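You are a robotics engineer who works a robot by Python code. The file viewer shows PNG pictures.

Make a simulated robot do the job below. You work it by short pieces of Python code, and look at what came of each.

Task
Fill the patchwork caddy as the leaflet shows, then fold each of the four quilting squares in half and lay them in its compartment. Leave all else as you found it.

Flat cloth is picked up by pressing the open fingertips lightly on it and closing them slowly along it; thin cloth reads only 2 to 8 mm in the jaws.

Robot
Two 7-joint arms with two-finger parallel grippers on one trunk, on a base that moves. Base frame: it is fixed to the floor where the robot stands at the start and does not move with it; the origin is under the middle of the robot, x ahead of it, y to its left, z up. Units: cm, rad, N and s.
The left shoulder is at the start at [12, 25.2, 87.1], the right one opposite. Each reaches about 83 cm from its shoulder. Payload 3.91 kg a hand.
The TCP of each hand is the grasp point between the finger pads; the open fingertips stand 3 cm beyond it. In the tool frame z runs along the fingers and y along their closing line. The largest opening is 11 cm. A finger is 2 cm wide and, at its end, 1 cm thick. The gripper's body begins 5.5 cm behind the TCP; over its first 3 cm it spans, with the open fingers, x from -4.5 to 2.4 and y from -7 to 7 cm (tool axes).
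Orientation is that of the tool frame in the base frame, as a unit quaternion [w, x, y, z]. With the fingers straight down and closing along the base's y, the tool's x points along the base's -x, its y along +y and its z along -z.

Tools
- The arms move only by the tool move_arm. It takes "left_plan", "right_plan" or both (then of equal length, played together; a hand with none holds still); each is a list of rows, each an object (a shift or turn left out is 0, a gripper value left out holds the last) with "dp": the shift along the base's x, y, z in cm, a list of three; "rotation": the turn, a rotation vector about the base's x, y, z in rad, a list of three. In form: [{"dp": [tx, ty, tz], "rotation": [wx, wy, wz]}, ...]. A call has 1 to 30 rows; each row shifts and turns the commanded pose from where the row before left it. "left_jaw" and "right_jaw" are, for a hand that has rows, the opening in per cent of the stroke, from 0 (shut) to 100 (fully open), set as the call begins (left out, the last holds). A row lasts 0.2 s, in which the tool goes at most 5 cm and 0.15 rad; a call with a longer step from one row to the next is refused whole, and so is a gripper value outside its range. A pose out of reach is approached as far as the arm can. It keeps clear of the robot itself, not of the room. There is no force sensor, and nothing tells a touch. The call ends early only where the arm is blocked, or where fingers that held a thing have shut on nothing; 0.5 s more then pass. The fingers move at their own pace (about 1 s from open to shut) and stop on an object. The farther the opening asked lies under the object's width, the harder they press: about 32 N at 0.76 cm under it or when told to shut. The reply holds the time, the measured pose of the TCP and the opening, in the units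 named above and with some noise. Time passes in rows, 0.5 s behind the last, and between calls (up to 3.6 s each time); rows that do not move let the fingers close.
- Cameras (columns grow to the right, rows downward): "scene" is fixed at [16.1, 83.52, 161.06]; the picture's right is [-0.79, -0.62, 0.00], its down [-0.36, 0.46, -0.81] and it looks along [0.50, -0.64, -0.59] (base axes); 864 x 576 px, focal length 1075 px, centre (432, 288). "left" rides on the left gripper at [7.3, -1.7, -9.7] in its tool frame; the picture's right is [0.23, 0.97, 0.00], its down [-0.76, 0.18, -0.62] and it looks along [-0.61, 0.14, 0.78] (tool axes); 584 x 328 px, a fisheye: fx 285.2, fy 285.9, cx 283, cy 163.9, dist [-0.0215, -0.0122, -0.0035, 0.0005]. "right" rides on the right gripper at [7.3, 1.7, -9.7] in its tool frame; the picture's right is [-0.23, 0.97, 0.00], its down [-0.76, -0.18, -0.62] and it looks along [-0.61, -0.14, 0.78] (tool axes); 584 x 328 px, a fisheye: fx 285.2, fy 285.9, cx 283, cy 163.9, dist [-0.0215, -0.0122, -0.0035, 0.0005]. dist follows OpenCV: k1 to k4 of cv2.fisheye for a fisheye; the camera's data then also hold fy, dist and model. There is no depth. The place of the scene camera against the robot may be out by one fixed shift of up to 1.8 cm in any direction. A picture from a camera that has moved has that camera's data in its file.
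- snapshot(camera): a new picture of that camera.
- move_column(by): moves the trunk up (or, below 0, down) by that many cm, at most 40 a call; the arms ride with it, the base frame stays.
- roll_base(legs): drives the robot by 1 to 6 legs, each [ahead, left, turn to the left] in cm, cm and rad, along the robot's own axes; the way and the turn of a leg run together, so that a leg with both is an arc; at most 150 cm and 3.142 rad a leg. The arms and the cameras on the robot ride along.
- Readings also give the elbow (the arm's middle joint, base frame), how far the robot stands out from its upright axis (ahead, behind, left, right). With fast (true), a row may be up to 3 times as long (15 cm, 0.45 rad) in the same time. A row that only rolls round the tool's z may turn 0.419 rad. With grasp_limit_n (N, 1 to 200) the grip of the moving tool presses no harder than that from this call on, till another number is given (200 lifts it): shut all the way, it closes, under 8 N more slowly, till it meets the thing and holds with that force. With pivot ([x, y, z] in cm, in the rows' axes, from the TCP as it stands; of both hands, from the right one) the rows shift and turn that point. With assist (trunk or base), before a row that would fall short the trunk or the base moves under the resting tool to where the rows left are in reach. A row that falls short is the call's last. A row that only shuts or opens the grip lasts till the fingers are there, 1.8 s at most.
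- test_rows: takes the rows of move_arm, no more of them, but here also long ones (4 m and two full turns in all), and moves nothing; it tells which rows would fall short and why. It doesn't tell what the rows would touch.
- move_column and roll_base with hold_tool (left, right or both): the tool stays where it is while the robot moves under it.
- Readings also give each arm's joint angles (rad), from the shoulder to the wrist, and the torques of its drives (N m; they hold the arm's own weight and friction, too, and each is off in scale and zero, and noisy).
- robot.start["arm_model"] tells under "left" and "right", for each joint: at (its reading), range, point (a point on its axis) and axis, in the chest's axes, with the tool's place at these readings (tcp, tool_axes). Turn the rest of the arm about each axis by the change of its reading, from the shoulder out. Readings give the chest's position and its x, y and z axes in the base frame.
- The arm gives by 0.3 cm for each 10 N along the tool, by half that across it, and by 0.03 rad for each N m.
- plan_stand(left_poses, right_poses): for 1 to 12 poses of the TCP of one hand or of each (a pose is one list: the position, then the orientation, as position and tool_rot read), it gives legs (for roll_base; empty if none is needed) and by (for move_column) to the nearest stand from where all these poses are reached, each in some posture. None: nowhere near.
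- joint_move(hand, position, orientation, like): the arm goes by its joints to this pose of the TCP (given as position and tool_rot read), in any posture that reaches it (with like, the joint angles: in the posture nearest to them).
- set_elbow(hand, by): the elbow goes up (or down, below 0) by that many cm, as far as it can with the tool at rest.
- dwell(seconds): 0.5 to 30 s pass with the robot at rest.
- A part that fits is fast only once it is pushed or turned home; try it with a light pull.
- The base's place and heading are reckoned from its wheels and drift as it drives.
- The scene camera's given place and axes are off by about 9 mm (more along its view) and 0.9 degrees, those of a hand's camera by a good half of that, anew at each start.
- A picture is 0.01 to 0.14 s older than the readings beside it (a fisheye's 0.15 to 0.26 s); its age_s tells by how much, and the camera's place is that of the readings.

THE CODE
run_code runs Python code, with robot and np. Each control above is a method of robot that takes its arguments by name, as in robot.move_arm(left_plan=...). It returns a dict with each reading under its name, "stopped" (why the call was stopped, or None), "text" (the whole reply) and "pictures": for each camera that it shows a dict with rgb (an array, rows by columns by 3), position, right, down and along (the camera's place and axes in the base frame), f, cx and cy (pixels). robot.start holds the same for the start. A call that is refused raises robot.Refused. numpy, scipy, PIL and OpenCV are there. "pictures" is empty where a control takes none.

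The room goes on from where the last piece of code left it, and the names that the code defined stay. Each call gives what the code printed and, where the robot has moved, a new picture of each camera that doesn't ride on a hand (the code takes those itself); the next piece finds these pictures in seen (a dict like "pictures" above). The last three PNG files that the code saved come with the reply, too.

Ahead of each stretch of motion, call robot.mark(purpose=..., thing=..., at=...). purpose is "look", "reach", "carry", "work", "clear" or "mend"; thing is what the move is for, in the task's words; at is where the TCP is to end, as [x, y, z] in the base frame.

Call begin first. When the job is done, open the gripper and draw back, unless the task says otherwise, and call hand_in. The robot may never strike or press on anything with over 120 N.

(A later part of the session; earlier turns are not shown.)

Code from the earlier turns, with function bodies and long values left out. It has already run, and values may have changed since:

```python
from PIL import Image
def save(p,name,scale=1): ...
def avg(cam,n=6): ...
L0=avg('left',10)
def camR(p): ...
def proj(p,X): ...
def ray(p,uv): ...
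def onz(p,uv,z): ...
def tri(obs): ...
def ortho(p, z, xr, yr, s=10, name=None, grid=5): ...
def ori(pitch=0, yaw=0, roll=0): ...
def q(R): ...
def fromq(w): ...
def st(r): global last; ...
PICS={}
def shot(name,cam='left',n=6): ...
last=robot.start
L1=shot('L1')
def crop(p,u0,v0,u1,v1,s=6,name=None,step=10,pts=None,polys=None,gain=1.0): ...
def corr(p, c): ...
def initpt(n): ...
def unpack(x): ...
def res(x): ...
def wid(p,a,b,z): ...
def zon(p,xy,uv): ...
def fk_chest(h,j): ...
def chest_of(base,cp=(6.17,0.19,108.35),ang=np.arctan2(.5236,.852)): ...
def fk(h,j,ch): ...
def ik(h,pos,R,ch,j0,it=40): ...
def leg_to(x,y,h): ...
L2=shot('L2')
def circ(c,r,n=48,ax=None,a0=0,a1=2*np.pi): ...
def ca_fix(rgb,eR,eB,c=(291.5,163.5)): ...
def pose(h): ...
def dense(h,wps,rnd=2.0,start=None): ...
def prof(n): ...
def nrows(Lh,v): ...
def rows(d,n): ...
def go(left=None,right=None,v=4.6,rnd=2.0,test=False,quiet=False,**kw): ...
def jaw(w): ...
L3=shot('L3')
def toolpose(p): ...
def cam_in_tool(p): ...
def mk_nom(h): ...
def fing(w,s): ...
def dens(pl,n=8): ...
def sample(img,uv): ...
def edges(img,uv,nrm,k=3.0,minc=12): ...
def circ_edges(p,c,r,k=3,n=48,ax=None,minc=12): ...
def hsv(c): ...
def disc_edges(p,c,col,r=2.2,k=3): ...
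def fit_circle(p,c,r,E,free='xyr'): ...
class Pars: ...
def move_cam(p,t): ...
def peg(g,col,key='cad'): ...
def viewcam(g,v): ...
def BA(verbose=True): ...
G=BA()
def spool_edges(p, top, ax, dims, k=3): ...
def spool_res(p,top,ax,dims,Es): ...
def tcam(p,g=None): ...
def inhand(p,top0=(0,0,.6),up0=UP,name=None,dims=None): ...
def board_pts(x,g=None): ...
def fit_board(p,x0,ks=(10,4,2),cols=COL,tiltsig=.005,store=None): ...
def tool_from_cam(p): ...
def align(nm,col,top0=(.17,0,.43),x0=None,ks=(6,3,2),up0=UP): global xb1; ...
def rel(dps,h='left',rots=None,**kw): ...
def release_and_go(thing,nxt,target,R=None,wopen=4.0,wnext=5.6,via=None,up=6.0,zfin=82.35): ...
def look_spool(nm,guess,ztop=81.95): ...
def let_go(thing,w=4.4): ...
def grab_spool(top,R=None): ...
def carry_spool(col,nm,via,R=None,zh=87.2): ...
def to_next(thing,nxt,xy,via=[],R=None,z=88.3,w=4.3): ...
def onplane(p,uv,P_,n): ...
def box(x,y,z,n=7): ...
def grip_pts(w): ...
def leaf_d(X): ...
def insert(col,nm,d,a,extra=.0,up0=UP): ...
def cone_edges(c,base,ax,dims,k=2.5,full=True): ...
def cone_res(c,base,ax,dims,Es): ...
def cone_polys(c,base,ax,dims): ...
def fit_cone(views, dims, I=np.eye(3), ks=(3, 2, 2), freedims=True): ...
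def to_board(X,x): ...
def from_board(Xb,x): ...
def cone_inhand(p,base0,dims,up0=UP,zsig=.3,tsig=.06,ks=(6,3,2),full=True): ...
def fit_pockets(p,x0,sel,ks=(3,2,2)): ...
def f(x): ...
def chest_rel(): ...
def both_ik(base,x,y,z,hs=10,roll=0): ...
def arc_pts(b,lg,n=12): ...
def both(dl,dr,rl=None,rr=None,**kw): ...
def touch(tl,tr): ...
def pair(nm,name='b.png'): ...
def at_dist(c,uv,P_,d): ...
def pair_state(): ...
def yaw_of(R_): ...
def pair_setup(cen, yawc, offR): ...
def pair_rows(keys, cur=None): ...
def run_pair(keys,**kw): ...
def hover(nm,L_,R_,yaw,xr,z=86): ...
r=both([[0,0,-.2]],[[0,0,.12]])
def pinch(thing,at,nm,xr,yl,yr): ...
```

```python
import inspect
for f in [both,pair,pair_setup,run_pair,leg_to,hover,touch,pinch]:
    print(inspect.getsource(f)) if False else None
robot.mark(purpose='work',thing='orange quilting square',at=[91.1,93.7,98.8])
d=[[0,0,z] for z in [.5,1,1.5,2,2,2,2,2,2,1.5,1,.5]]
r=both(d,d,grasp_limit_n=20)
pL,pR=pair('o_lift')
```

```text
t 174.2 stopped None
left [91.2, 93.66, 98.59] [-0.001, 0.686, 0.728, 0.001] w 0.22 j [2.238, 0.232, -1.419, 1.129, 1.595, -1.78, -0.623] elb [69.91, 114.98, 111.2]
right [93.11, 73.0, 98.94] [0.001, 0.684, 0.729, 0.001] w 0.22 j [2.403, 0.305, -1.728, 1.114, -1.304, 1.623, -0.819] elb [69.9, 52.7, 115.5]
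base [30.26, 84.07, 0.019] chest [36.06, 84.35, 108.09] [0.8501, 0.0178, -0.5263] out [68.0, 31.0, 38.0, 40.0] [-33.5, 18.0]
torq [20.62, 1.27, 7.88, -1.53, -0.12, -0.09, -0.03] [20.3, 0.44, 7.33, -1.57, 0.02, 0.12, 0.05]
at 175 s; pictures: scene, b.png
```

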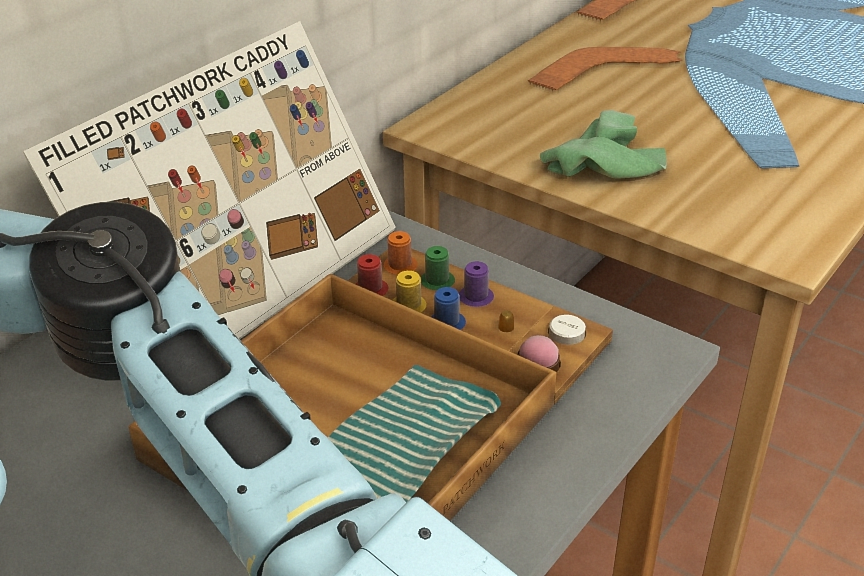

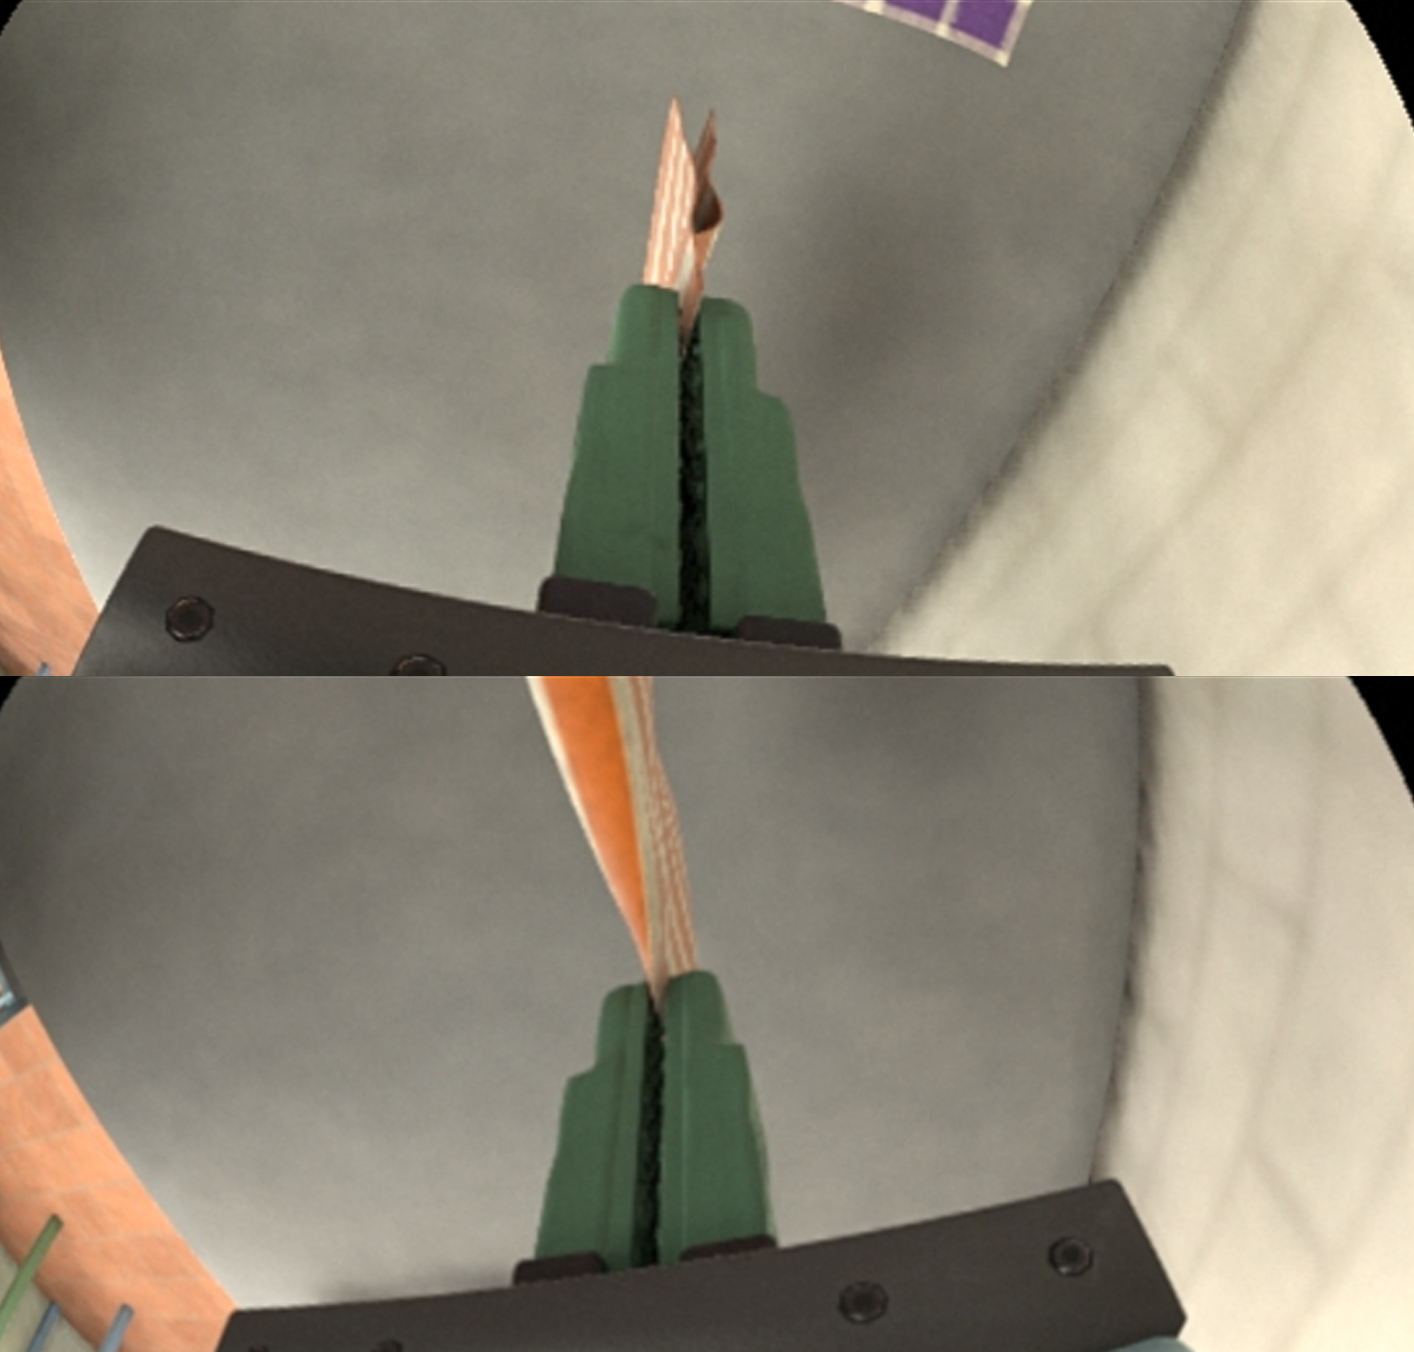

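```python
import dis
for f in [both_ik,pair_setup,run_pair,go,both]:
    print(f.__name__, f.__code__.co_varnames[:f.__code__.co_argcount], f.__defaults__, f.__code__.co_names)
for bx in (26,28,30):
    for (u,h,roll) in [(-10,14,0),(-7.5,9.8,6),(3.2,8,10),(10.7,1,15),(10.7,1,20)]:
        rr=np.radians(roll)
        x=73.8+u+3*np.sin(rr); z=78.35+h+3*np.cos(rr)
        try:
            print(bx,u,h,roll,both_ik((bx,23.6,0),x,24.55,z,10.4,roll))
        except Exception as e:
            print('err',e)
```

```text
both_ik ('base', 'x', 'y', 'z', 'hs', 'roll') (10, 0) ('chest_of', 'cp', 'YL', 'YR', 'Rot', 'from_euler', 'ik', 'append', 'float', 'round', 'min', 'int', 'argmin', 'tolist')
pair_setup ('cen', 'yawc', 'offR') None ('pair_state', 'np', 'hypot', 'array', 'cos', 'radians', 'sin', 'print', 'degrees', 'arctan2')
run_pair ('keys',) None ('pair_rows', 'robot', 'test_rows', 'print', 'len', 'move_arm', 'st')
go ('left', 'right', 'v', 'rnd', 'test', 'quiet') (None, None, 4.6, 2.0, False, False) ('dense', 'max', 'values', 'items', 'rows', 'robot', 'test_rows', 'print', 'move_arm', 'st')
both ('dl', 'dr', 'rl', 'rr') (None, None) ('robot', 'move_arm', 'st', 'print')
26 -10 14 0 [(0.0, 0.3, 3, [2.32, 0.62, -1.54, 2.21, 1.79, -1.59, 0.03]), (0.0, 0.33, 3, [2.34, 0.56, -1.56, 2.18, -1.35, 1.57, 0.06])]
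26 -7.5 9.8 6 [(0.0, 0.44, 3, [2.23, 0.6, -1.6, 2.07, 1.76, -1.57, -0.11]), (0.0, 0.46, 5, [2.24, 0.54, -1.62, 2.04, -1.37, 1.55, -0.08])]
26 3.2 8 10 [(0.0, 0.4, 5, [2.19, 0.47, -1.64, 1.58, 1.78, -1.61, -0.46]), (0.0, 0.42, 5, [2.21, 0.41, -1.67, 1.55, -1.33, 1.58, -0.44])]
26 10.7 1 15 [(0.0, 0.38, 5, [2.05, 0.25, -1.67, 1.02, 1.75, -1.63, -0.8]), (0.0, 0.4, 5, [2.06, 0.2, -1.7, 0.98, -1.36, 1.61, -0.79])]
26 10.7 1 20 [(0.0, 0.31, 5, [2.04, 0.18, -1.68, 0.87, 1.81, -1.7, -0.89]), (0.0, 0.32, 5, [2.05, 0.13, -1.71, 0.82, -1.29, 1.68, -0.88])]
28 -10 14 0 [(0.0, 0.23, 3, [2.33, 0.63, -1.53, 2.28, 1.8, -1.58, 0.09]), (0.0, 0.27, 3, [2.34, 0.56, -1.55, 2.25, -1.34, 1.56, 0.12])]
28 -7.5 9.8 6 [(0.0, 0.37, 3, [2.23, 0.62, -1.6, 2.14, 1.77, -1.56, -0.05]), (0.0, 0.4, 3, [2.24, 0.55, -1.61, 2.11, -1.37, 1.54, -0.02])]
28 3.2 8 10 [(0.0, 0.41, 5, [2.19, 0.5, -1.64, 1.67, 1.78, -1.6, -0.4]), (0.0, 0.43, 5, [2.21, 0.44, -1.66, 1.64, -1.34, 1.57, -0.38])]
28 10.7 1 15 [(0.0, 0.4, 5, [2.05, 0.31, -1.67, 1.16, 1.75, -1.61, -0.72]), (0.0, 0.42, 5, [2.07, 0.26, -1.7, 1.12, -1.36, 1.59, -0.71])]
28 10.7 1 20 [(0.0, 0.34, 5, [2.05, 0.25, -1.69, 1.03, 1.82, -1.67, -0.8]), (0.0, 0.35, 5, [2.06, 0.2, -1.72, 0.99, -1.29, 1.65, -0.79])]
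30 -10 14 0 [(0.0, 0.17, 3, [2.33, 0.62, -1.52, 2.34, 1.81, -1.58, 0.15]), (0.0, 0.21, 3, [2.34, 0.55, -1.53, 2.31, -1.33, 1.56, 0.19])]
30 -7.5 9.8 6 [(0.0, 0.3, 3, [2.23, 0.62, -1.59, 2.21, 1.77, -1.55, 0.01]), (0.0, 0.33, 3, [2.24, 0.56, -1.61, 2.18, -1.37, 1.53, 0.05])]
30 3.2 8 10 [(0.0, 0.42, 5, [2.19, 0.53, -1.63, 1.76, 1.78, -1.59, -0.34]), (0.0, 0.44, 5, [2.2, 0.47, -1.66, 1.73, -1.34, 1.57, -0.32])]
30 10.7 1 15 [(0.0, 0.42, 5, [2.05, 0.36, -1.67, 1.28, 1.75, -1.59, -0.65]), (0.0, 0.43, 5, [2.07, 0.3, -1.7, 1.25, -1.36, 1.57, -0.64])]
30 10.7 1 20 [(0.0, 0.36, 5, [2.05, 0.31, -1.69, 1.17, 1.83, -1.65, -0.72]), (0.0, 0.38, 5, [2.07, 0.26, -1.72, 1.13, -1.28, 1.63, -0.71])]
at 175 s; pictures: none, as the robot has not moved
```

```python
robot.mark(purpose='carry',thing='orange quilting square',at=[65,35,100.3])
n=11
s=(1-np.cos(np.linspace(0,np.pi,n+1)))/2
d=[(np.array([-24.9,2.45,1.5])*(s[i+1]-s[i])).tolist() for i in range(n)]
r=both(d,d)
r=robot.roll_base(legs=[leg_to(28,23.6,0)]); st(r)
pL,pR=pair('o_arr')
ortho(corr(pL,G['left']),82.4,(52,96),(0,46),18,name='a.png',grid=2.5)
ortho(corr(pR,G['right']),82.4,(52,96),(0,46),18,name='c.png',grid=2.5)
```

```text
t 178.2 stopped None
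left [66.37, 96.13, 100.08] [-0.001, 0.685, 0.728, -0.002] w 0.22 j [2.325, 0.599, -1.37, 2.206, 1.897, -1.717, 0.119] elb [65.31, 126.5, 113.6]
right [68.27, 75.37, 100.47] [-0.002, 0.685, 0.728, -0.001] w 0.22 j [2.571, 0.56, -1.637, 2.133, -1.155, 1.517, -0.063] elb [65.5, 44.6, 119.91]
base [30.26, 84.07, 0.019] chest [36.07, 84.37, 108.23] [0.8509, 0.0178, -0.5251] out [44.0, 31.0, 48.0, 47.0] [-33.5, 18.0]
torq [12.82, 0.31, 7.4, -3.63, -0.19, -0.05, -0.04] [13.69, -0.19, 6.99, -3.04, 0.09, -0.02, -0.04]
t 184.2 stopped None
left [64.43, 34.72, 100.05] [-0.001, 0.695, 0.719, -0.001] w 0.22 j [2.325, 0.599, -1.37, 2.208, 1.897, -1.717, 0.119] elb [64.2, 65.1, 113.59]
right [65.8, 13.93, 100.46] [-0.003, 0.695, 0.719, 0.0] w 0.22 j [2.571, 0.562, -1.639, 2.133, -1.155, 1.517, -0.065] elb [62.19, -16.73, 119.91]
base [27.27, 23.74, -0.006] chest [33.82, 23.82, 108.23] [0.8511, -0.0055, -0.5249] out [44.0, 31.0, 48.0, 47.0] [-33.5, 17.9]
at 184 s; pictures: scene, b.png, a.png, c.png
```

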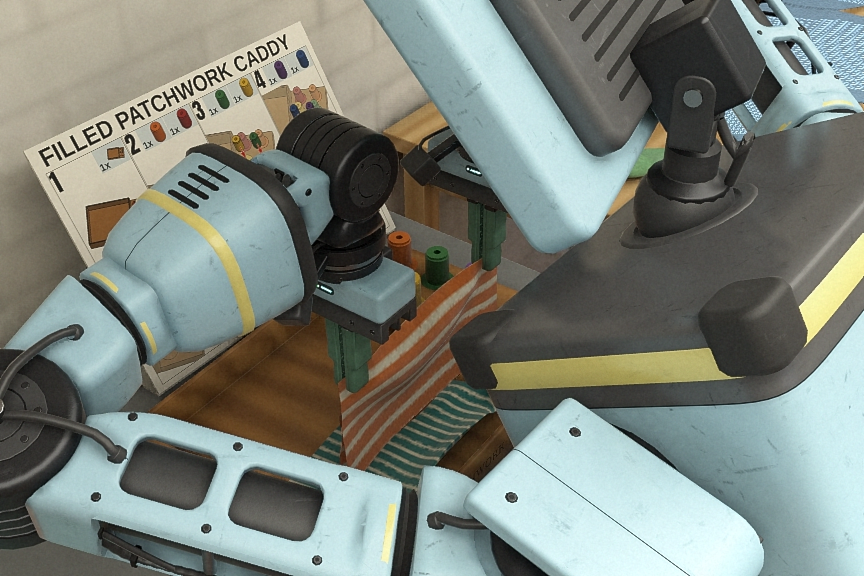

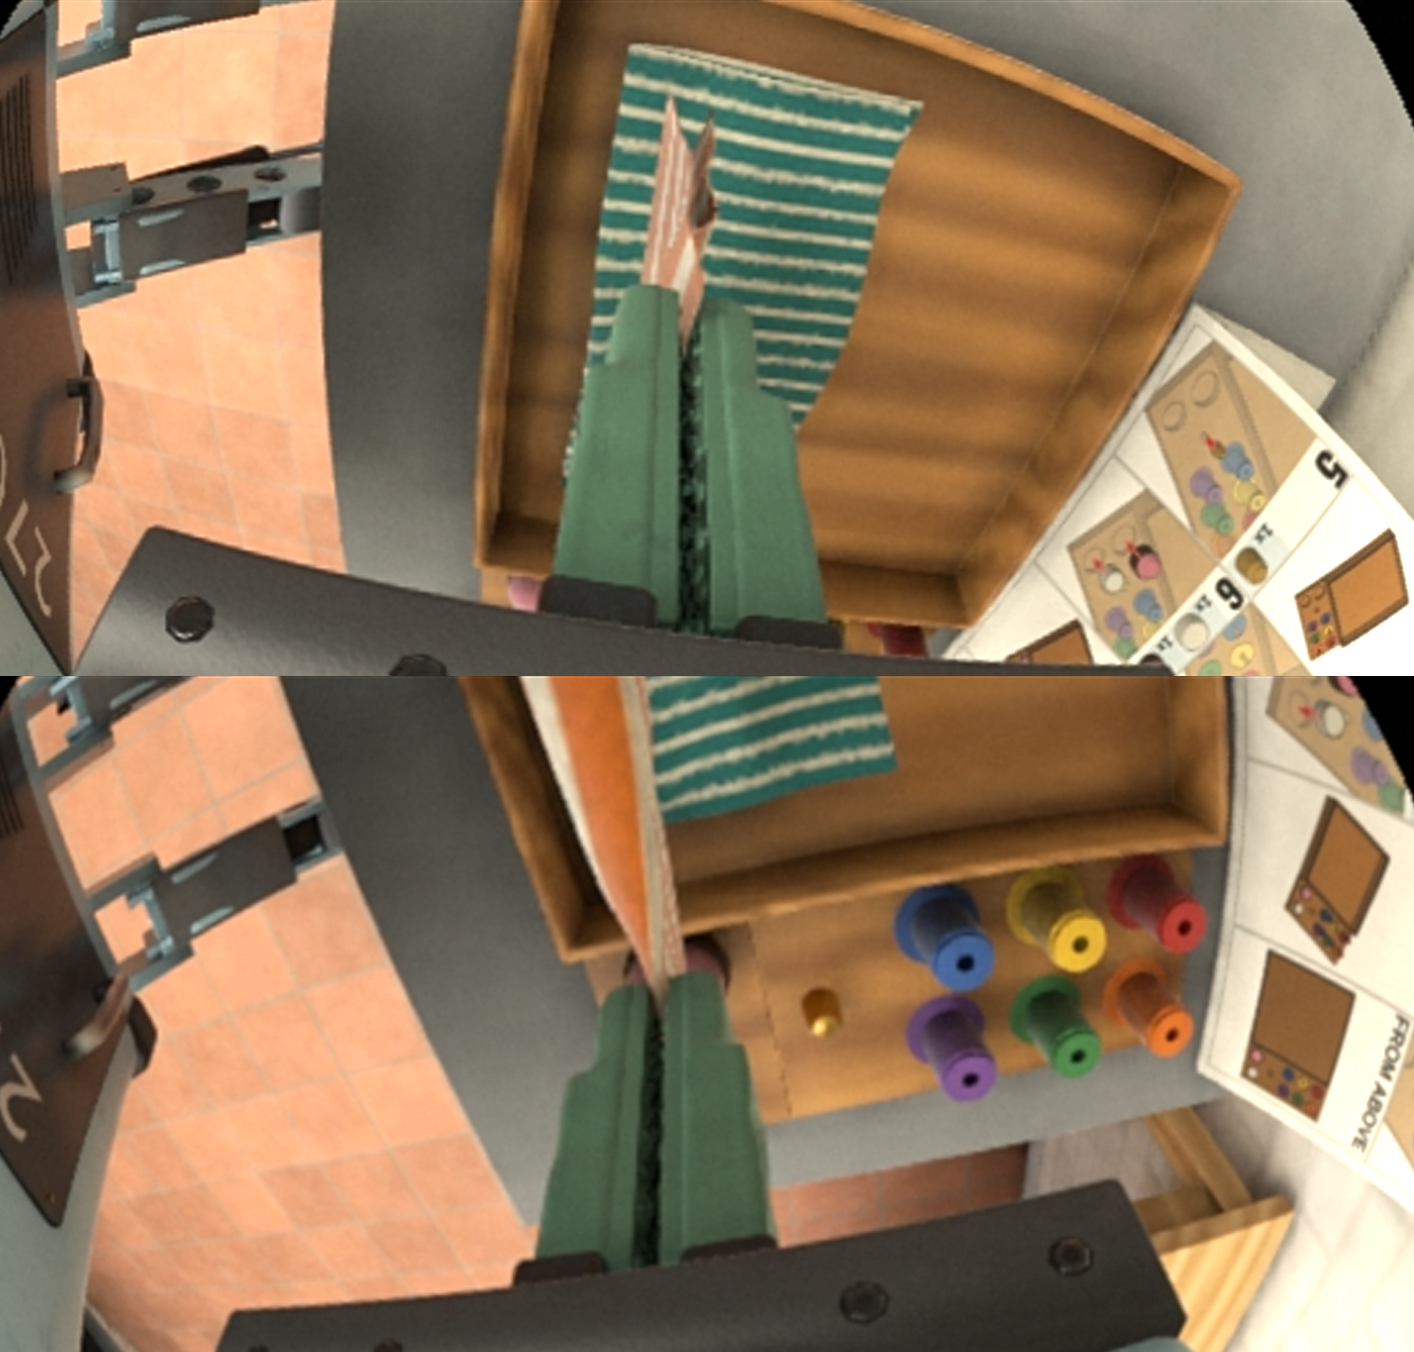

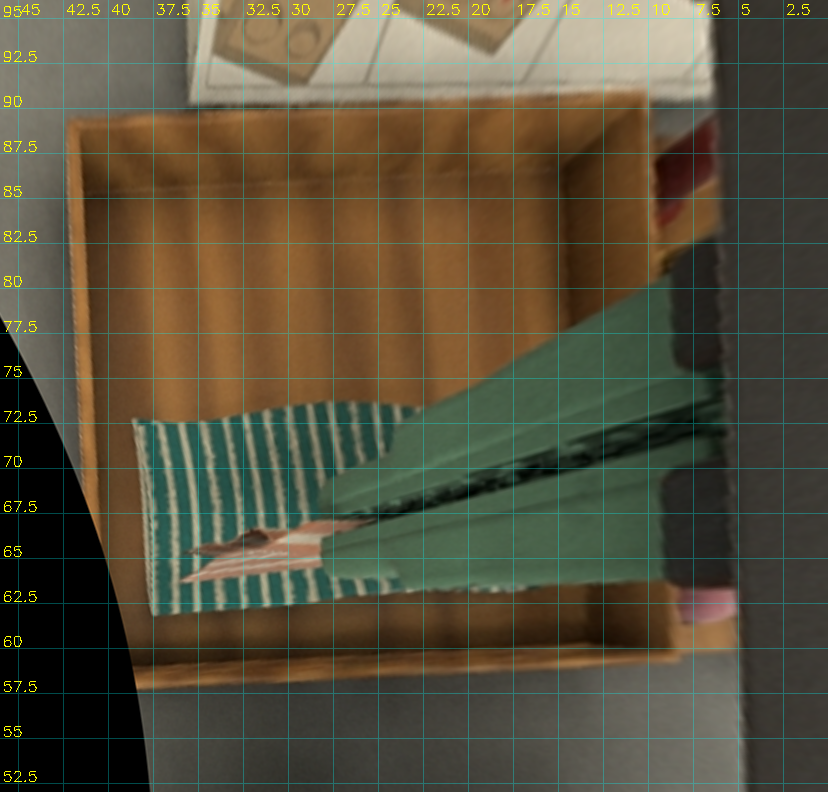

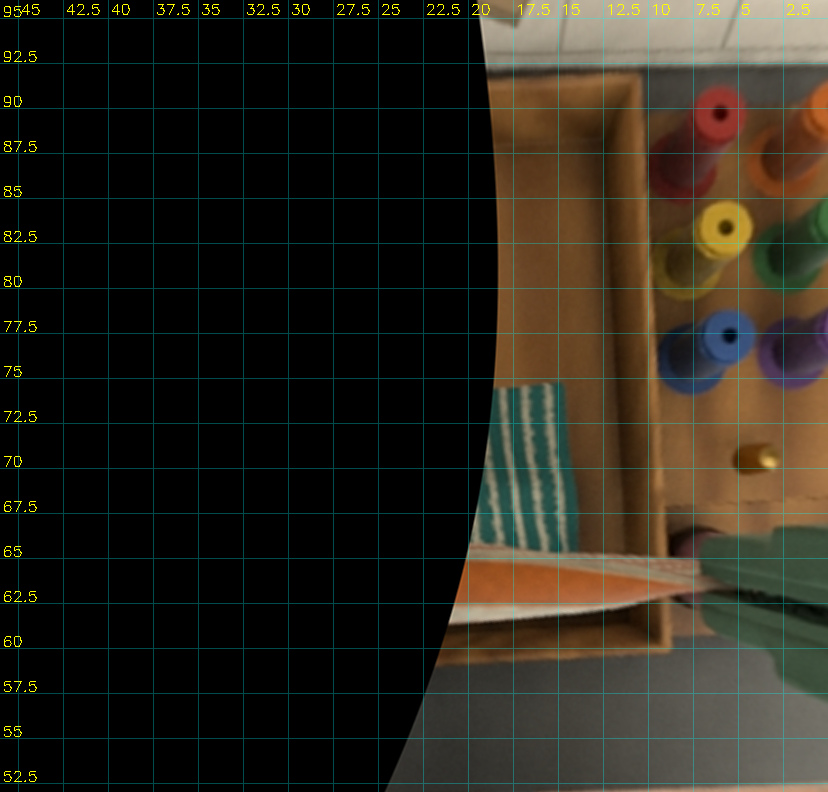

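```python
fn=pair_setup((74.35,25.3),2.8,np.array([.7,.3,0]))
a=fn(10.7,1.0,20); print(a)
robot.mark(purpose='carry',thing='orange quilting square',at=[85.5,36.2,82.2])
r=run_pair([(fn(-8.6,14.5,3),3,False),(fn(-6.5,10.6,7),3,False),(fn(-3,10,8),3,False),(fn(1,9.2,10),3,False),(fn(3.2,8,12),3,False)])
pL,pR=pair('o_mid')
```

```text
half spacing 10.543925477463654 line yaw 1.8085808347646122
{'left': (array([85.55, 36.4 , 82.17]), Rotation.from_matrix(array([[-0.05,  0.94, -0.34],
                            [ 1.  ,  0.05, -0.02],
                            [-0.  , -0.34, -0.94]]))), 'right': (array([87.28, 15.64, 82.17]), Rotation.from_matrix(array([[-0.05,  0.94, -0.34],
                            [ 1.  ,  0.05, -0.02],
                            [-0.  , -0.34, -0.94]])))}
15 every row is in reach
t 187.9 stopped None
left [77.62, 36.08, 89.27] [-0.072, 0.686, 0.72, -0.077] w 0.22 j [2.094, 0.525, -1.513, 1.66, 1.747, -1.693, -0.367] elb [66.1, 62.89, 106.49]
right [79.37, 15.3, 89.33] [-0.069, 0.686, 0.721, -0.075] w 0.22 j [2.278, 0.36, -1.77, 1.508, -1.239, 1.541, -0.52] elb [67.2, -10.5, 111.61]
base [27.27, 23.76, -0.006] chest [33.81, 23.84, 108.25] [0.8513, -0.0055, -0.5247] out [61.0, 31.0, 46.0, 42.0] [-33.5, 17.9]
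at 188 s; pictures: scene, b.png
```

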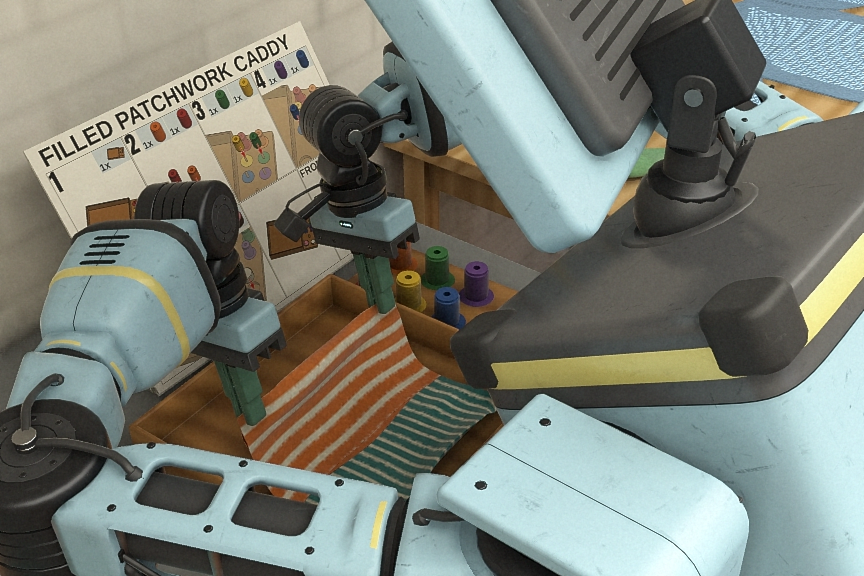

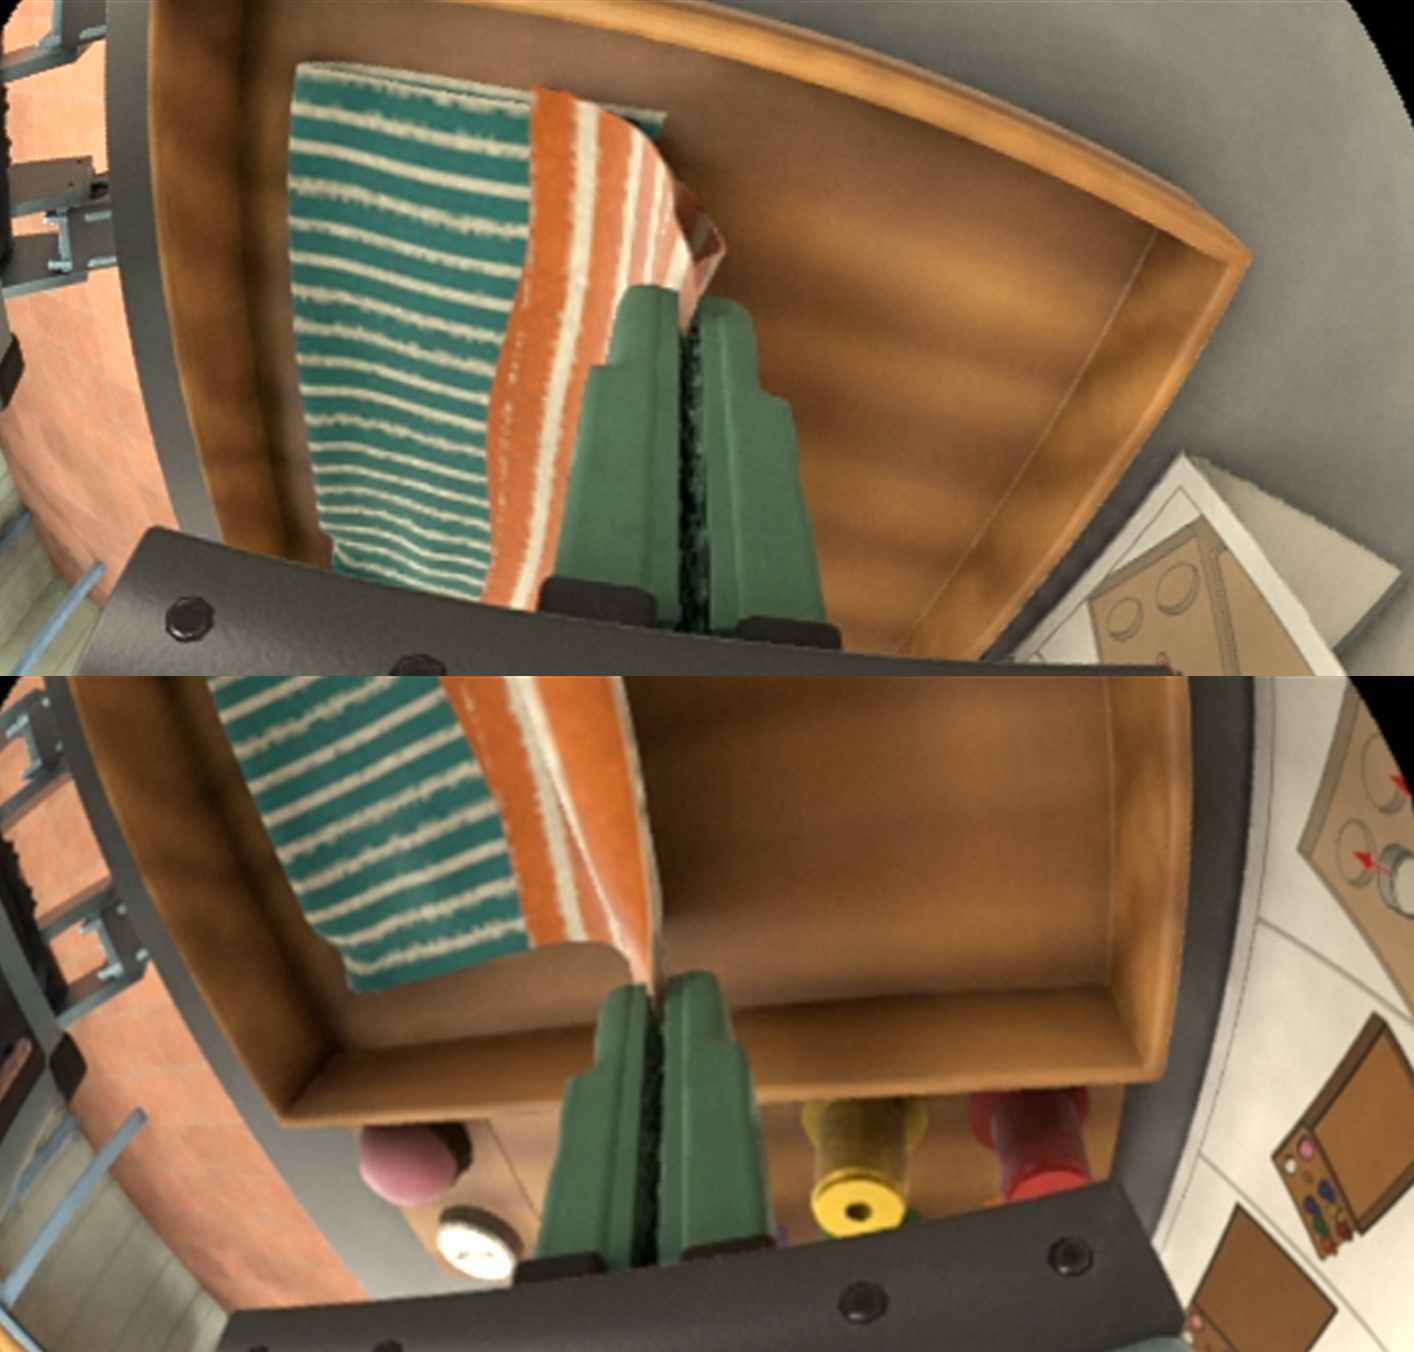

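```python
r=run_pair([(fn(7.0,5.4,16),4,False),(fn(9.5,2.7,19),3,False),(fn(10.8,1.0,20),3,False)])
pL,pR=pair('o_down')
```

```text
10 every row is in reach
t 190.4 stopped None
left [85.61, 36.35, 82.19] [-0.12, 0.68, 0.713, -0.124] w 0.22 j [1.997, 0.302, -1.571, 1.066, 1.737, -1.719, -0.742] elb [68.1, 55.9, 103.1]
right [87.29, 15.66, 82.14] [-0.121, 0.678, 0.714, -0.126] w 0.22 j [2.086, 0.077, -1.794, 0.789, -1.225, 1.665, -0.934] elb [68.69, -1.2, 105.3]
base [27.27, 23.76, -0.006] chest [33.81, 23.84, 108.23] [0.8512, -0.0055, -0.5249] out [72.0, 31.0, 39.0, 33.0] [-33.5, 17.9]
at 190 s; pictures: scene, b.png
```

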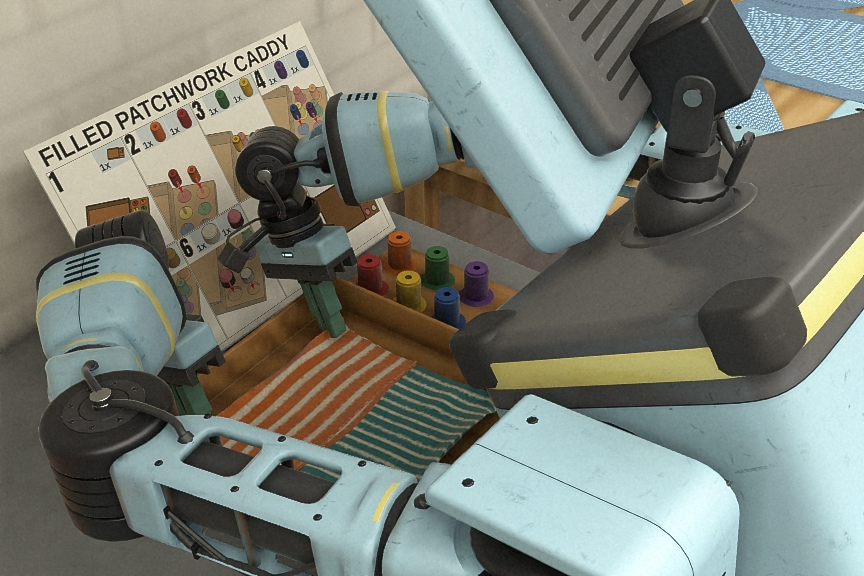

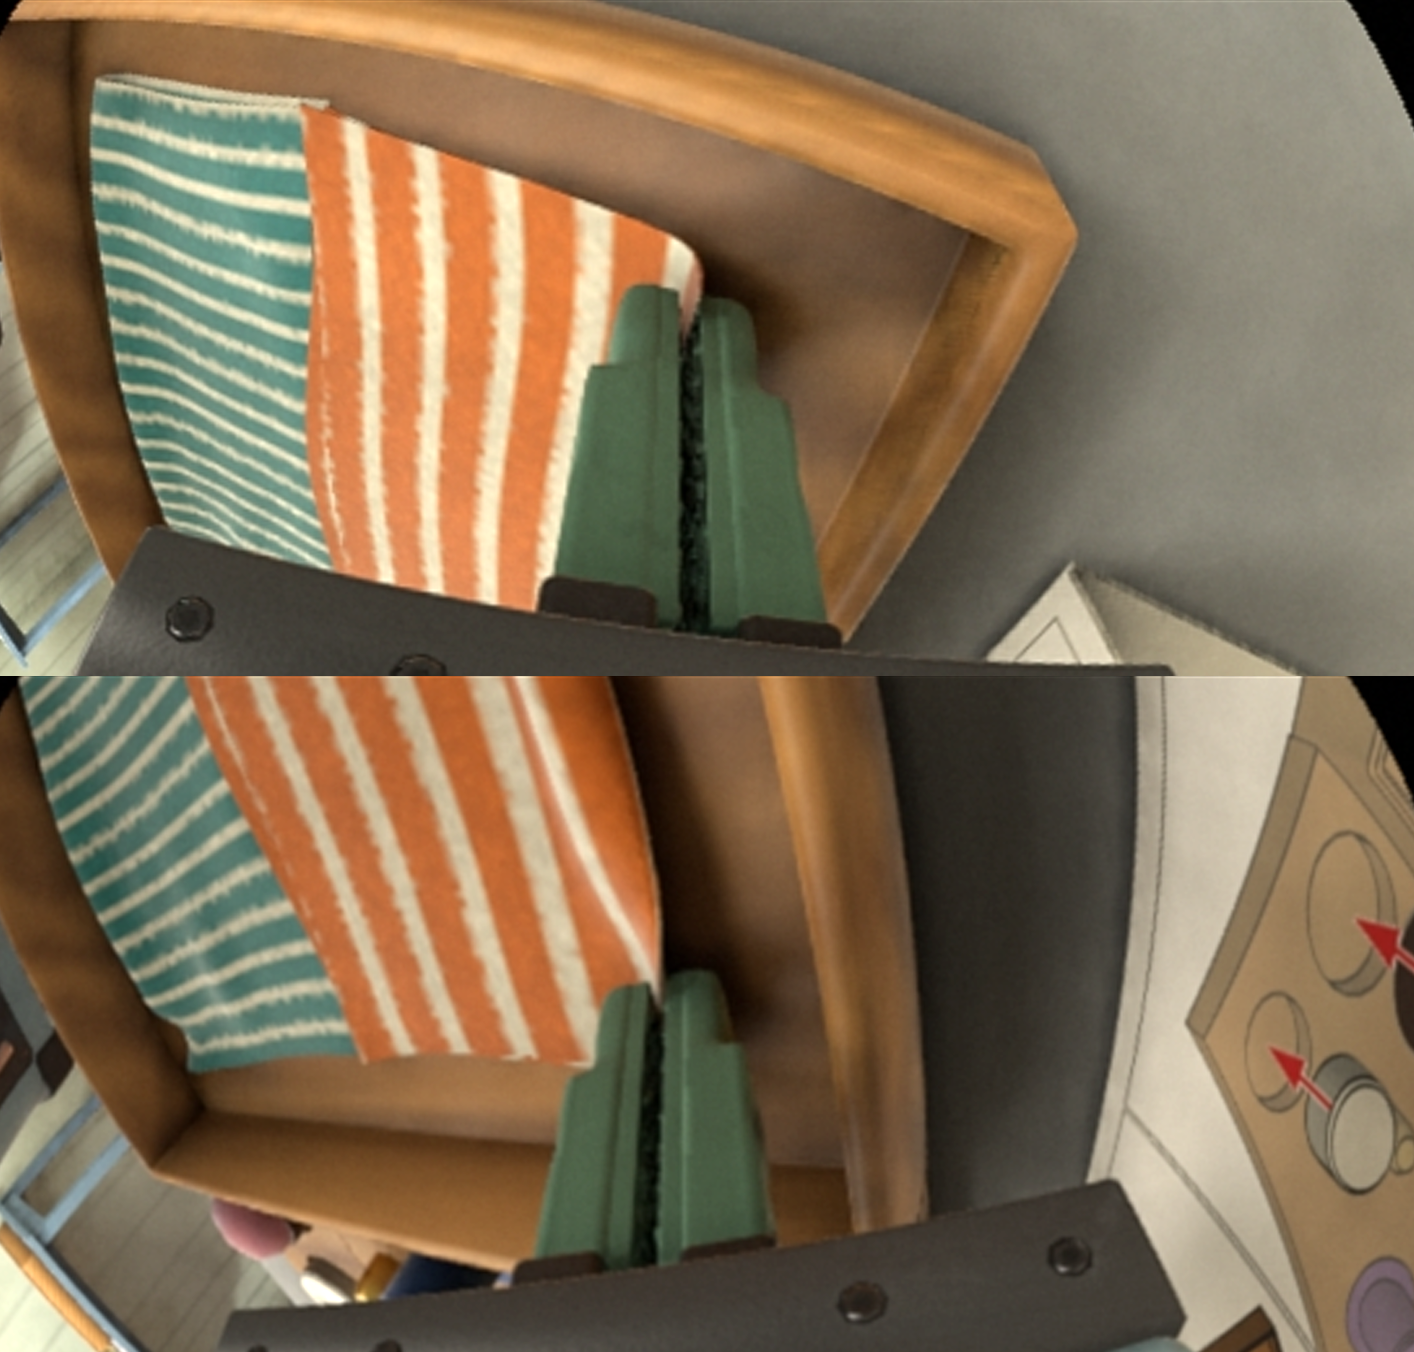

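```python
robot.mark(purpose='clear',thing='orange quilting square',at=[70,35.6,96.4])
z=[[0,0,0]]*2
r=both(z,z,left_jaw=jaw(1.9),right_jaw=jaw(1.9))
r=run_pair([(fn(11.5,3.6,16),2,False),(fn(10.5,7.5,10),2,False),(fn(5,12,4),3,False),(fn(-4,15,0),4,False)])
pL,pR=pair('o_done')
ortho(corr(pL,G['left']),79,(52,96),(0,46),18,name='a.png',grid=2.5)
import os; print(sorted(os.listdir('.')))
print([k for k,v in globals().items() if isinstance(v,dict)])
```

```text
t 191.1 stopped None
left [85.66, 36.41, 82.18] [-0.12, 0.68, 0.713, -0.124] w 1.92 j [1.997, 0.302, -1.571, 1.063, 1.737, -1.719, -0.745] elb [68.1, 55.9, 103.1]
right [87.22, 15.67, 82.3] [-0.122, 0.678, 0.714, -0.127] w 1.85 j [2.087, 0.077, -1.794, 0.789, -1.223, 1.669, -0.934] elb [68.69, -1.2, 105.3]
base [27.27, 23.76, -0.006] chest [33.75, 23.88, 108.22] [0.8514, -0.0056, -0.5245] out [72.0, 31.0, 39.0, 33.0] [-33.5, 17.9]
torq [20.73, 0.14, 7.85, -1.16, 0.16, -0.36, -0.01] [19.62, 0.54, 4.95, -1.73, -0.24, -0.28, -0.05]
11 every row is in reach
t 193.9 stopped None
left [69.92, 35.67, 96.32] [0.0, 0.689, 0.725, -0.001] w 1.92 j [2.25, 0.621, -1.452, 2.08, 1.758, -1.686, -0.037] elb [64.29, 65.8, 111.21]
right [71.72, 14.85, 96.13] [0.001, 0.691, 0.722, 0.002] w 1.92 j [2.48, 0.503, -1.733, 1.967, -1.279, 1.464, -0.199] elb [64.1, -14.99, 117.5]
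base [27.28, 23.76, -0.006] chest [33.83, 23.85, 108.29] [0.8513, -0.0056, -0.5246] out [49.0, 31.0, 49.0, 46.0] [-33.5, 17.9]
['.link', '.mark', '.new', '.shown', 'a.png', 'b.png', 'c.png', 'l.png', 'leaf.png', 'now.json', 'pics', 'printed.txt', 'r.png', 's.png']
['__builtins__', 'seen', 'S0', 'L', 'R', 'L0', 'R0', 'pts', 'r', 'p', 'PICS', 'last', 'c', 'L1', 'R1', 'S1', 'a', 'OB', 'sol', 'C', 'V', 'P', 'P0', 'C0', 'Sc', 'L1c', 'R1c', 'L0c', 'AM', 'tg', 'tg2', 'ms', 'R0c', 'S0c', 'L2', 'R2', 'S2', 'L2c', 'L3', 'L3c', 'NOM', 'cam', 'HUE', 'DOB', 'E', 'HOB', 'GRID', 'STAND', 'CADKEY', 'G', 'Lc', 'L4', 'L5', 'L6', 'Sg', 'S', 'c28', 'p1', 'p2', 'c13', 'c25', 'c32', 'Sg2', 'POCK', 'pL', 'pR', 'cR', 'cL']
at 194 s; pictures: scene, b.png, a.png
```

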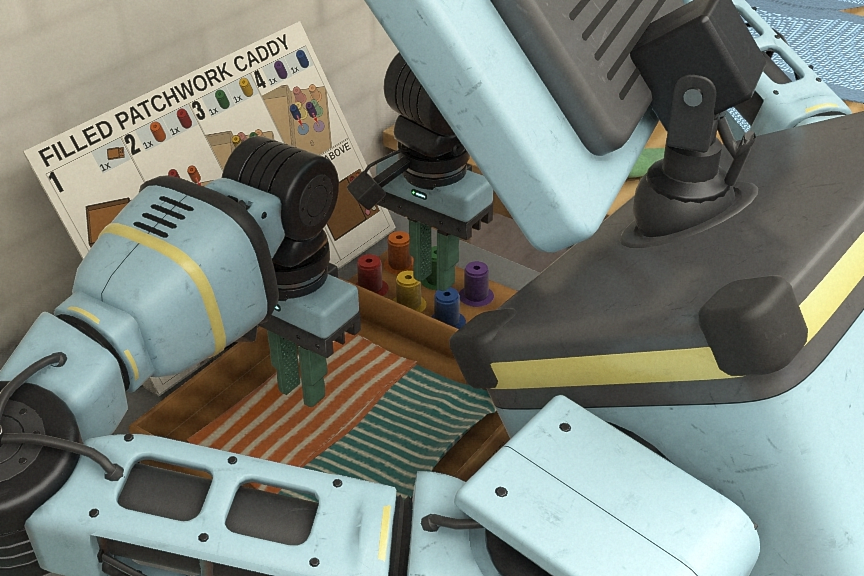

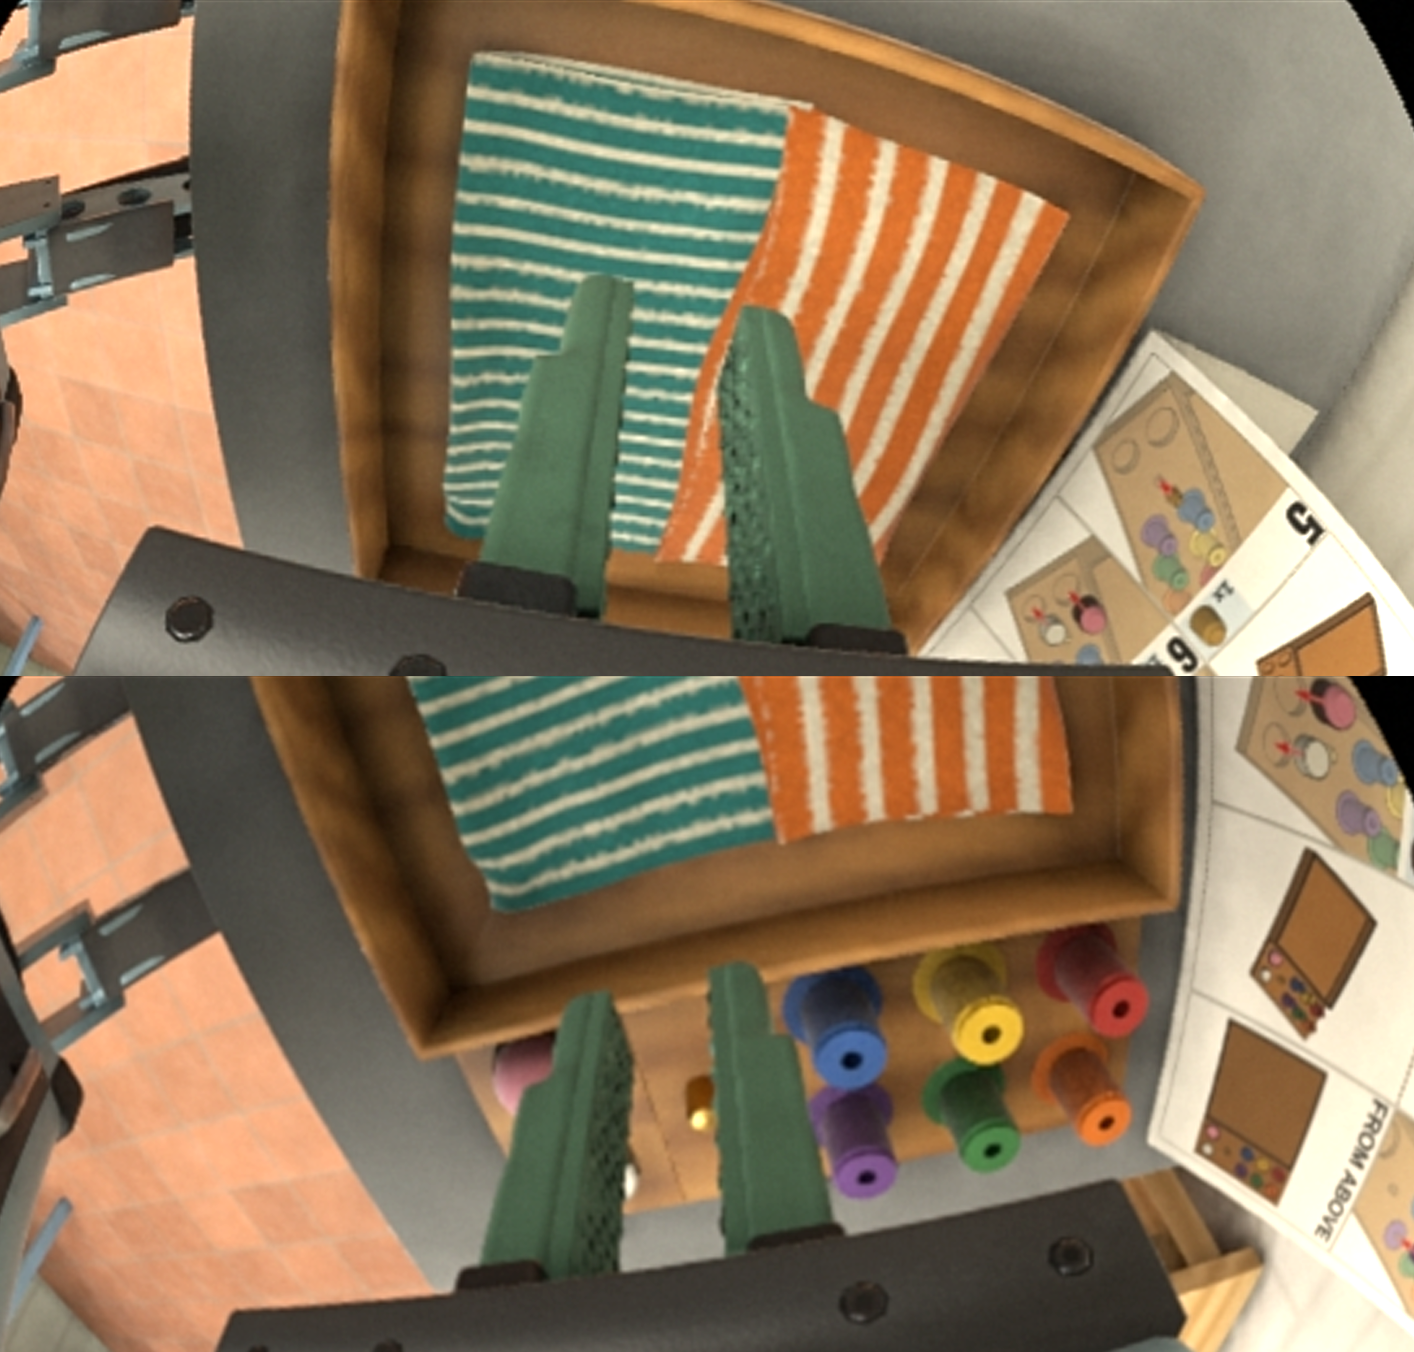

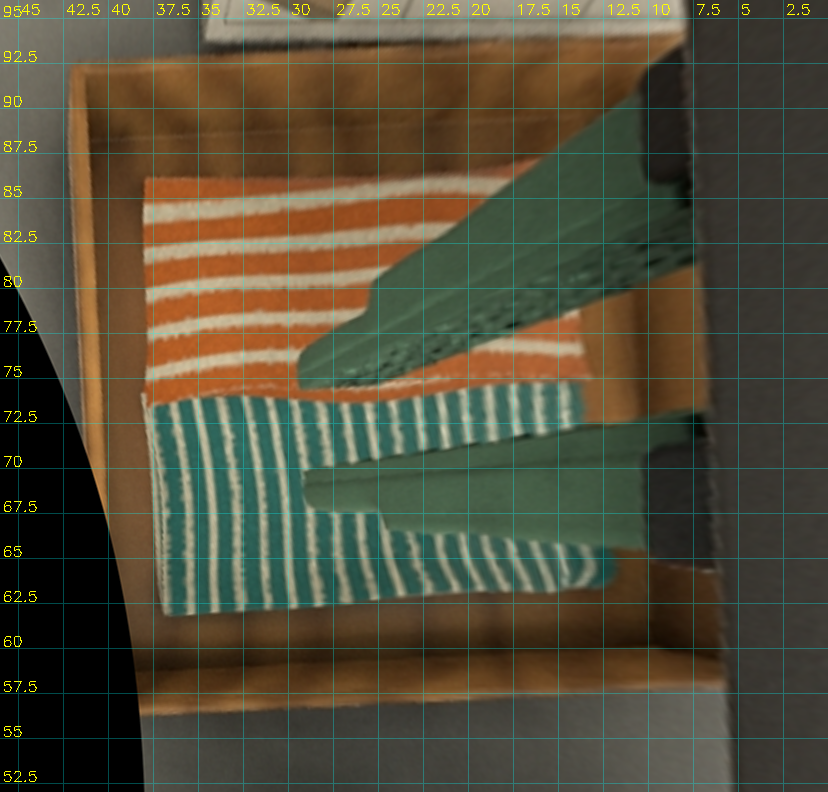

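```python
print(list(PICS.keys()))
for b in [(20,100,0),(22,100,0),(28,92,0),(22,104,0)]:
    print(b,both_ik(b,63,112.3,80.8,10.5,0))
for b in [(38,90,0),(38,90,0.15),(34,92,0.1),(30,92,0.1),(22,104,0)]:
    print(b,both_ik(b,91,113,80.8,10.5,0))
from PIL import Image
ims=[Image.fromarray(k['rgb']) for k in (L0,L1,L2,L3)]
W=Image.new('RGB',(584*2,328*2))
for i,im in enumerate(ims): W.paste(im,((i%2)*584,(i//2)*328))
W.save('c.png')
```

```text
['L0', 'R0', 'S0', 'L1', 'R1', 'S1', 'L2', 'R2', 'S2', 'L3', 'L4', 'L5', 'L6', 'L7', 'L8', 'L9', 'L10', 'L11g', 'L11', 'L12', 'L13', 'L14g', 'L14', 'L15', 'L16', 'L17g', 'L17', 'L18', 'S18', 'L19', 'L20', 'L21', 'L22', 'S22', 'L23g', 'L23', 'L24', 'L25', 'L26g', 'L26', 'L27', 'L28', 'L29', 'S29', 'L30', 'L31', 'L32', 'L33', 'L34', 'L35', 'S35', 'L36', 'L37', 'L38', 'L39', 'L40', 'L41', 'L42', 'L43', 'L44', 'L45', 'L46', 'L47', 'L48', 'R48', 'S48', 'L49', 'R49', 'L50', 'R50', 'L51', 'R51', 'L52', 'R52', 'L53', 'R53', 'L54', 'R54', 'L55', 'R55', 'L56', 'R56', 'S56', 'L57', 'R57', 'L58', 'R58', 'L59', 'R59', 'L60', 'R60', 'L61', 'R61', 'L62', 'R62', 'L63', 'R63', 'Lo_lift', 'Ro_lift', 'Lo_arr', 'Ro_arr', 'Lo_mid', 'Ro_mid', 'Lo_down', 'Ro_down', 'Lo_done', 'Ro_done']
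(20, 100, 0) [(0.0, 0.39, 3, [2.0, 0.94, -1.67, 2.13, 1.4, -1.44, -0.36]), (0.0, 0.58, 5, [2.05, 0.19, -1.72, 1.77, -1.67, 1.42, 0.02])]
(22, 100, 0) [(0.0, 0.31, 3, [1.99, 0.96, -1.68, 2.2, 1.38, -1.44, -0.32]), (0.0, 0.58, 5, [2.05, 0.19, -1.73, 1.83, -1.68, 1.43, 0.08])]
(28, 92, 0) [(0.0, 0.12, 3, [1.94, 1.31, -1.66, 2.39, 1.34, -1.42, -0.47]), (0.0, 0.34, 1, [2.04, -0.06, -1.73, 1.77, -1.68, 1.44, 0.27])]
(22, 104, 0) [(0.0, 0.33, 3, [2.0, 0.84, -1.69, 2.18, 1.39, -1.45, -0.21]), (0.0, 0.58, 3, [2.05, 0.31, -1.73, 1.93, -1.7, 1.43, 0.06])]
(38, 90, 0) [(0.0, 0.59, 5, [2.0, 0.98, -1.63, 1.69, 1.48, -1.42, -0.85]), (0.0, 0.17, 1, [2.01, -0.23, -1.67, 0.95, -1.62, 1.45, -0.38])]
(38, 90, 0.15) [(0.0, 0.58, 5, [2.01, 0.73, -1.64, 1.52, 1.5, -1.43, -0.92]), (0.0, 0.42, 1, [2.03, 0.02, -1.68, 1.22, -1.62, 1.44, -0.21])]
(34, 92, 0.1) [(0.0, 0.57, 5, [2.01, 0.68, -1.63, 1.39, 1.51, -1.43, -0.94]), (0.0, 0.35, 1, [2.02, -0.06, -1.67, 1.0, -1.6, 1.44, -0.41])]
(30, 92, 0.1) [(0.0, 0.57, 5, [2.01, 0.56, -1.62, 1.16, 1.53, -1.44, -1.06]), (0.0, 0.23, 1, [2.01, -0.17, -1.65, 0.69, -1.6, 1.45, -0.61])]
(22, 104, 0) [(0.0, 0.55, 5, [2.01, 0.24, -1.6, 0.69, 1.54, -1.45, -1.12]), (2.45, 0.2, 1, [2.01, -0.21, -1.62, 0.33, -1.58, 1.46, -1.03])]
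at 194 s; pictures: c.png
```

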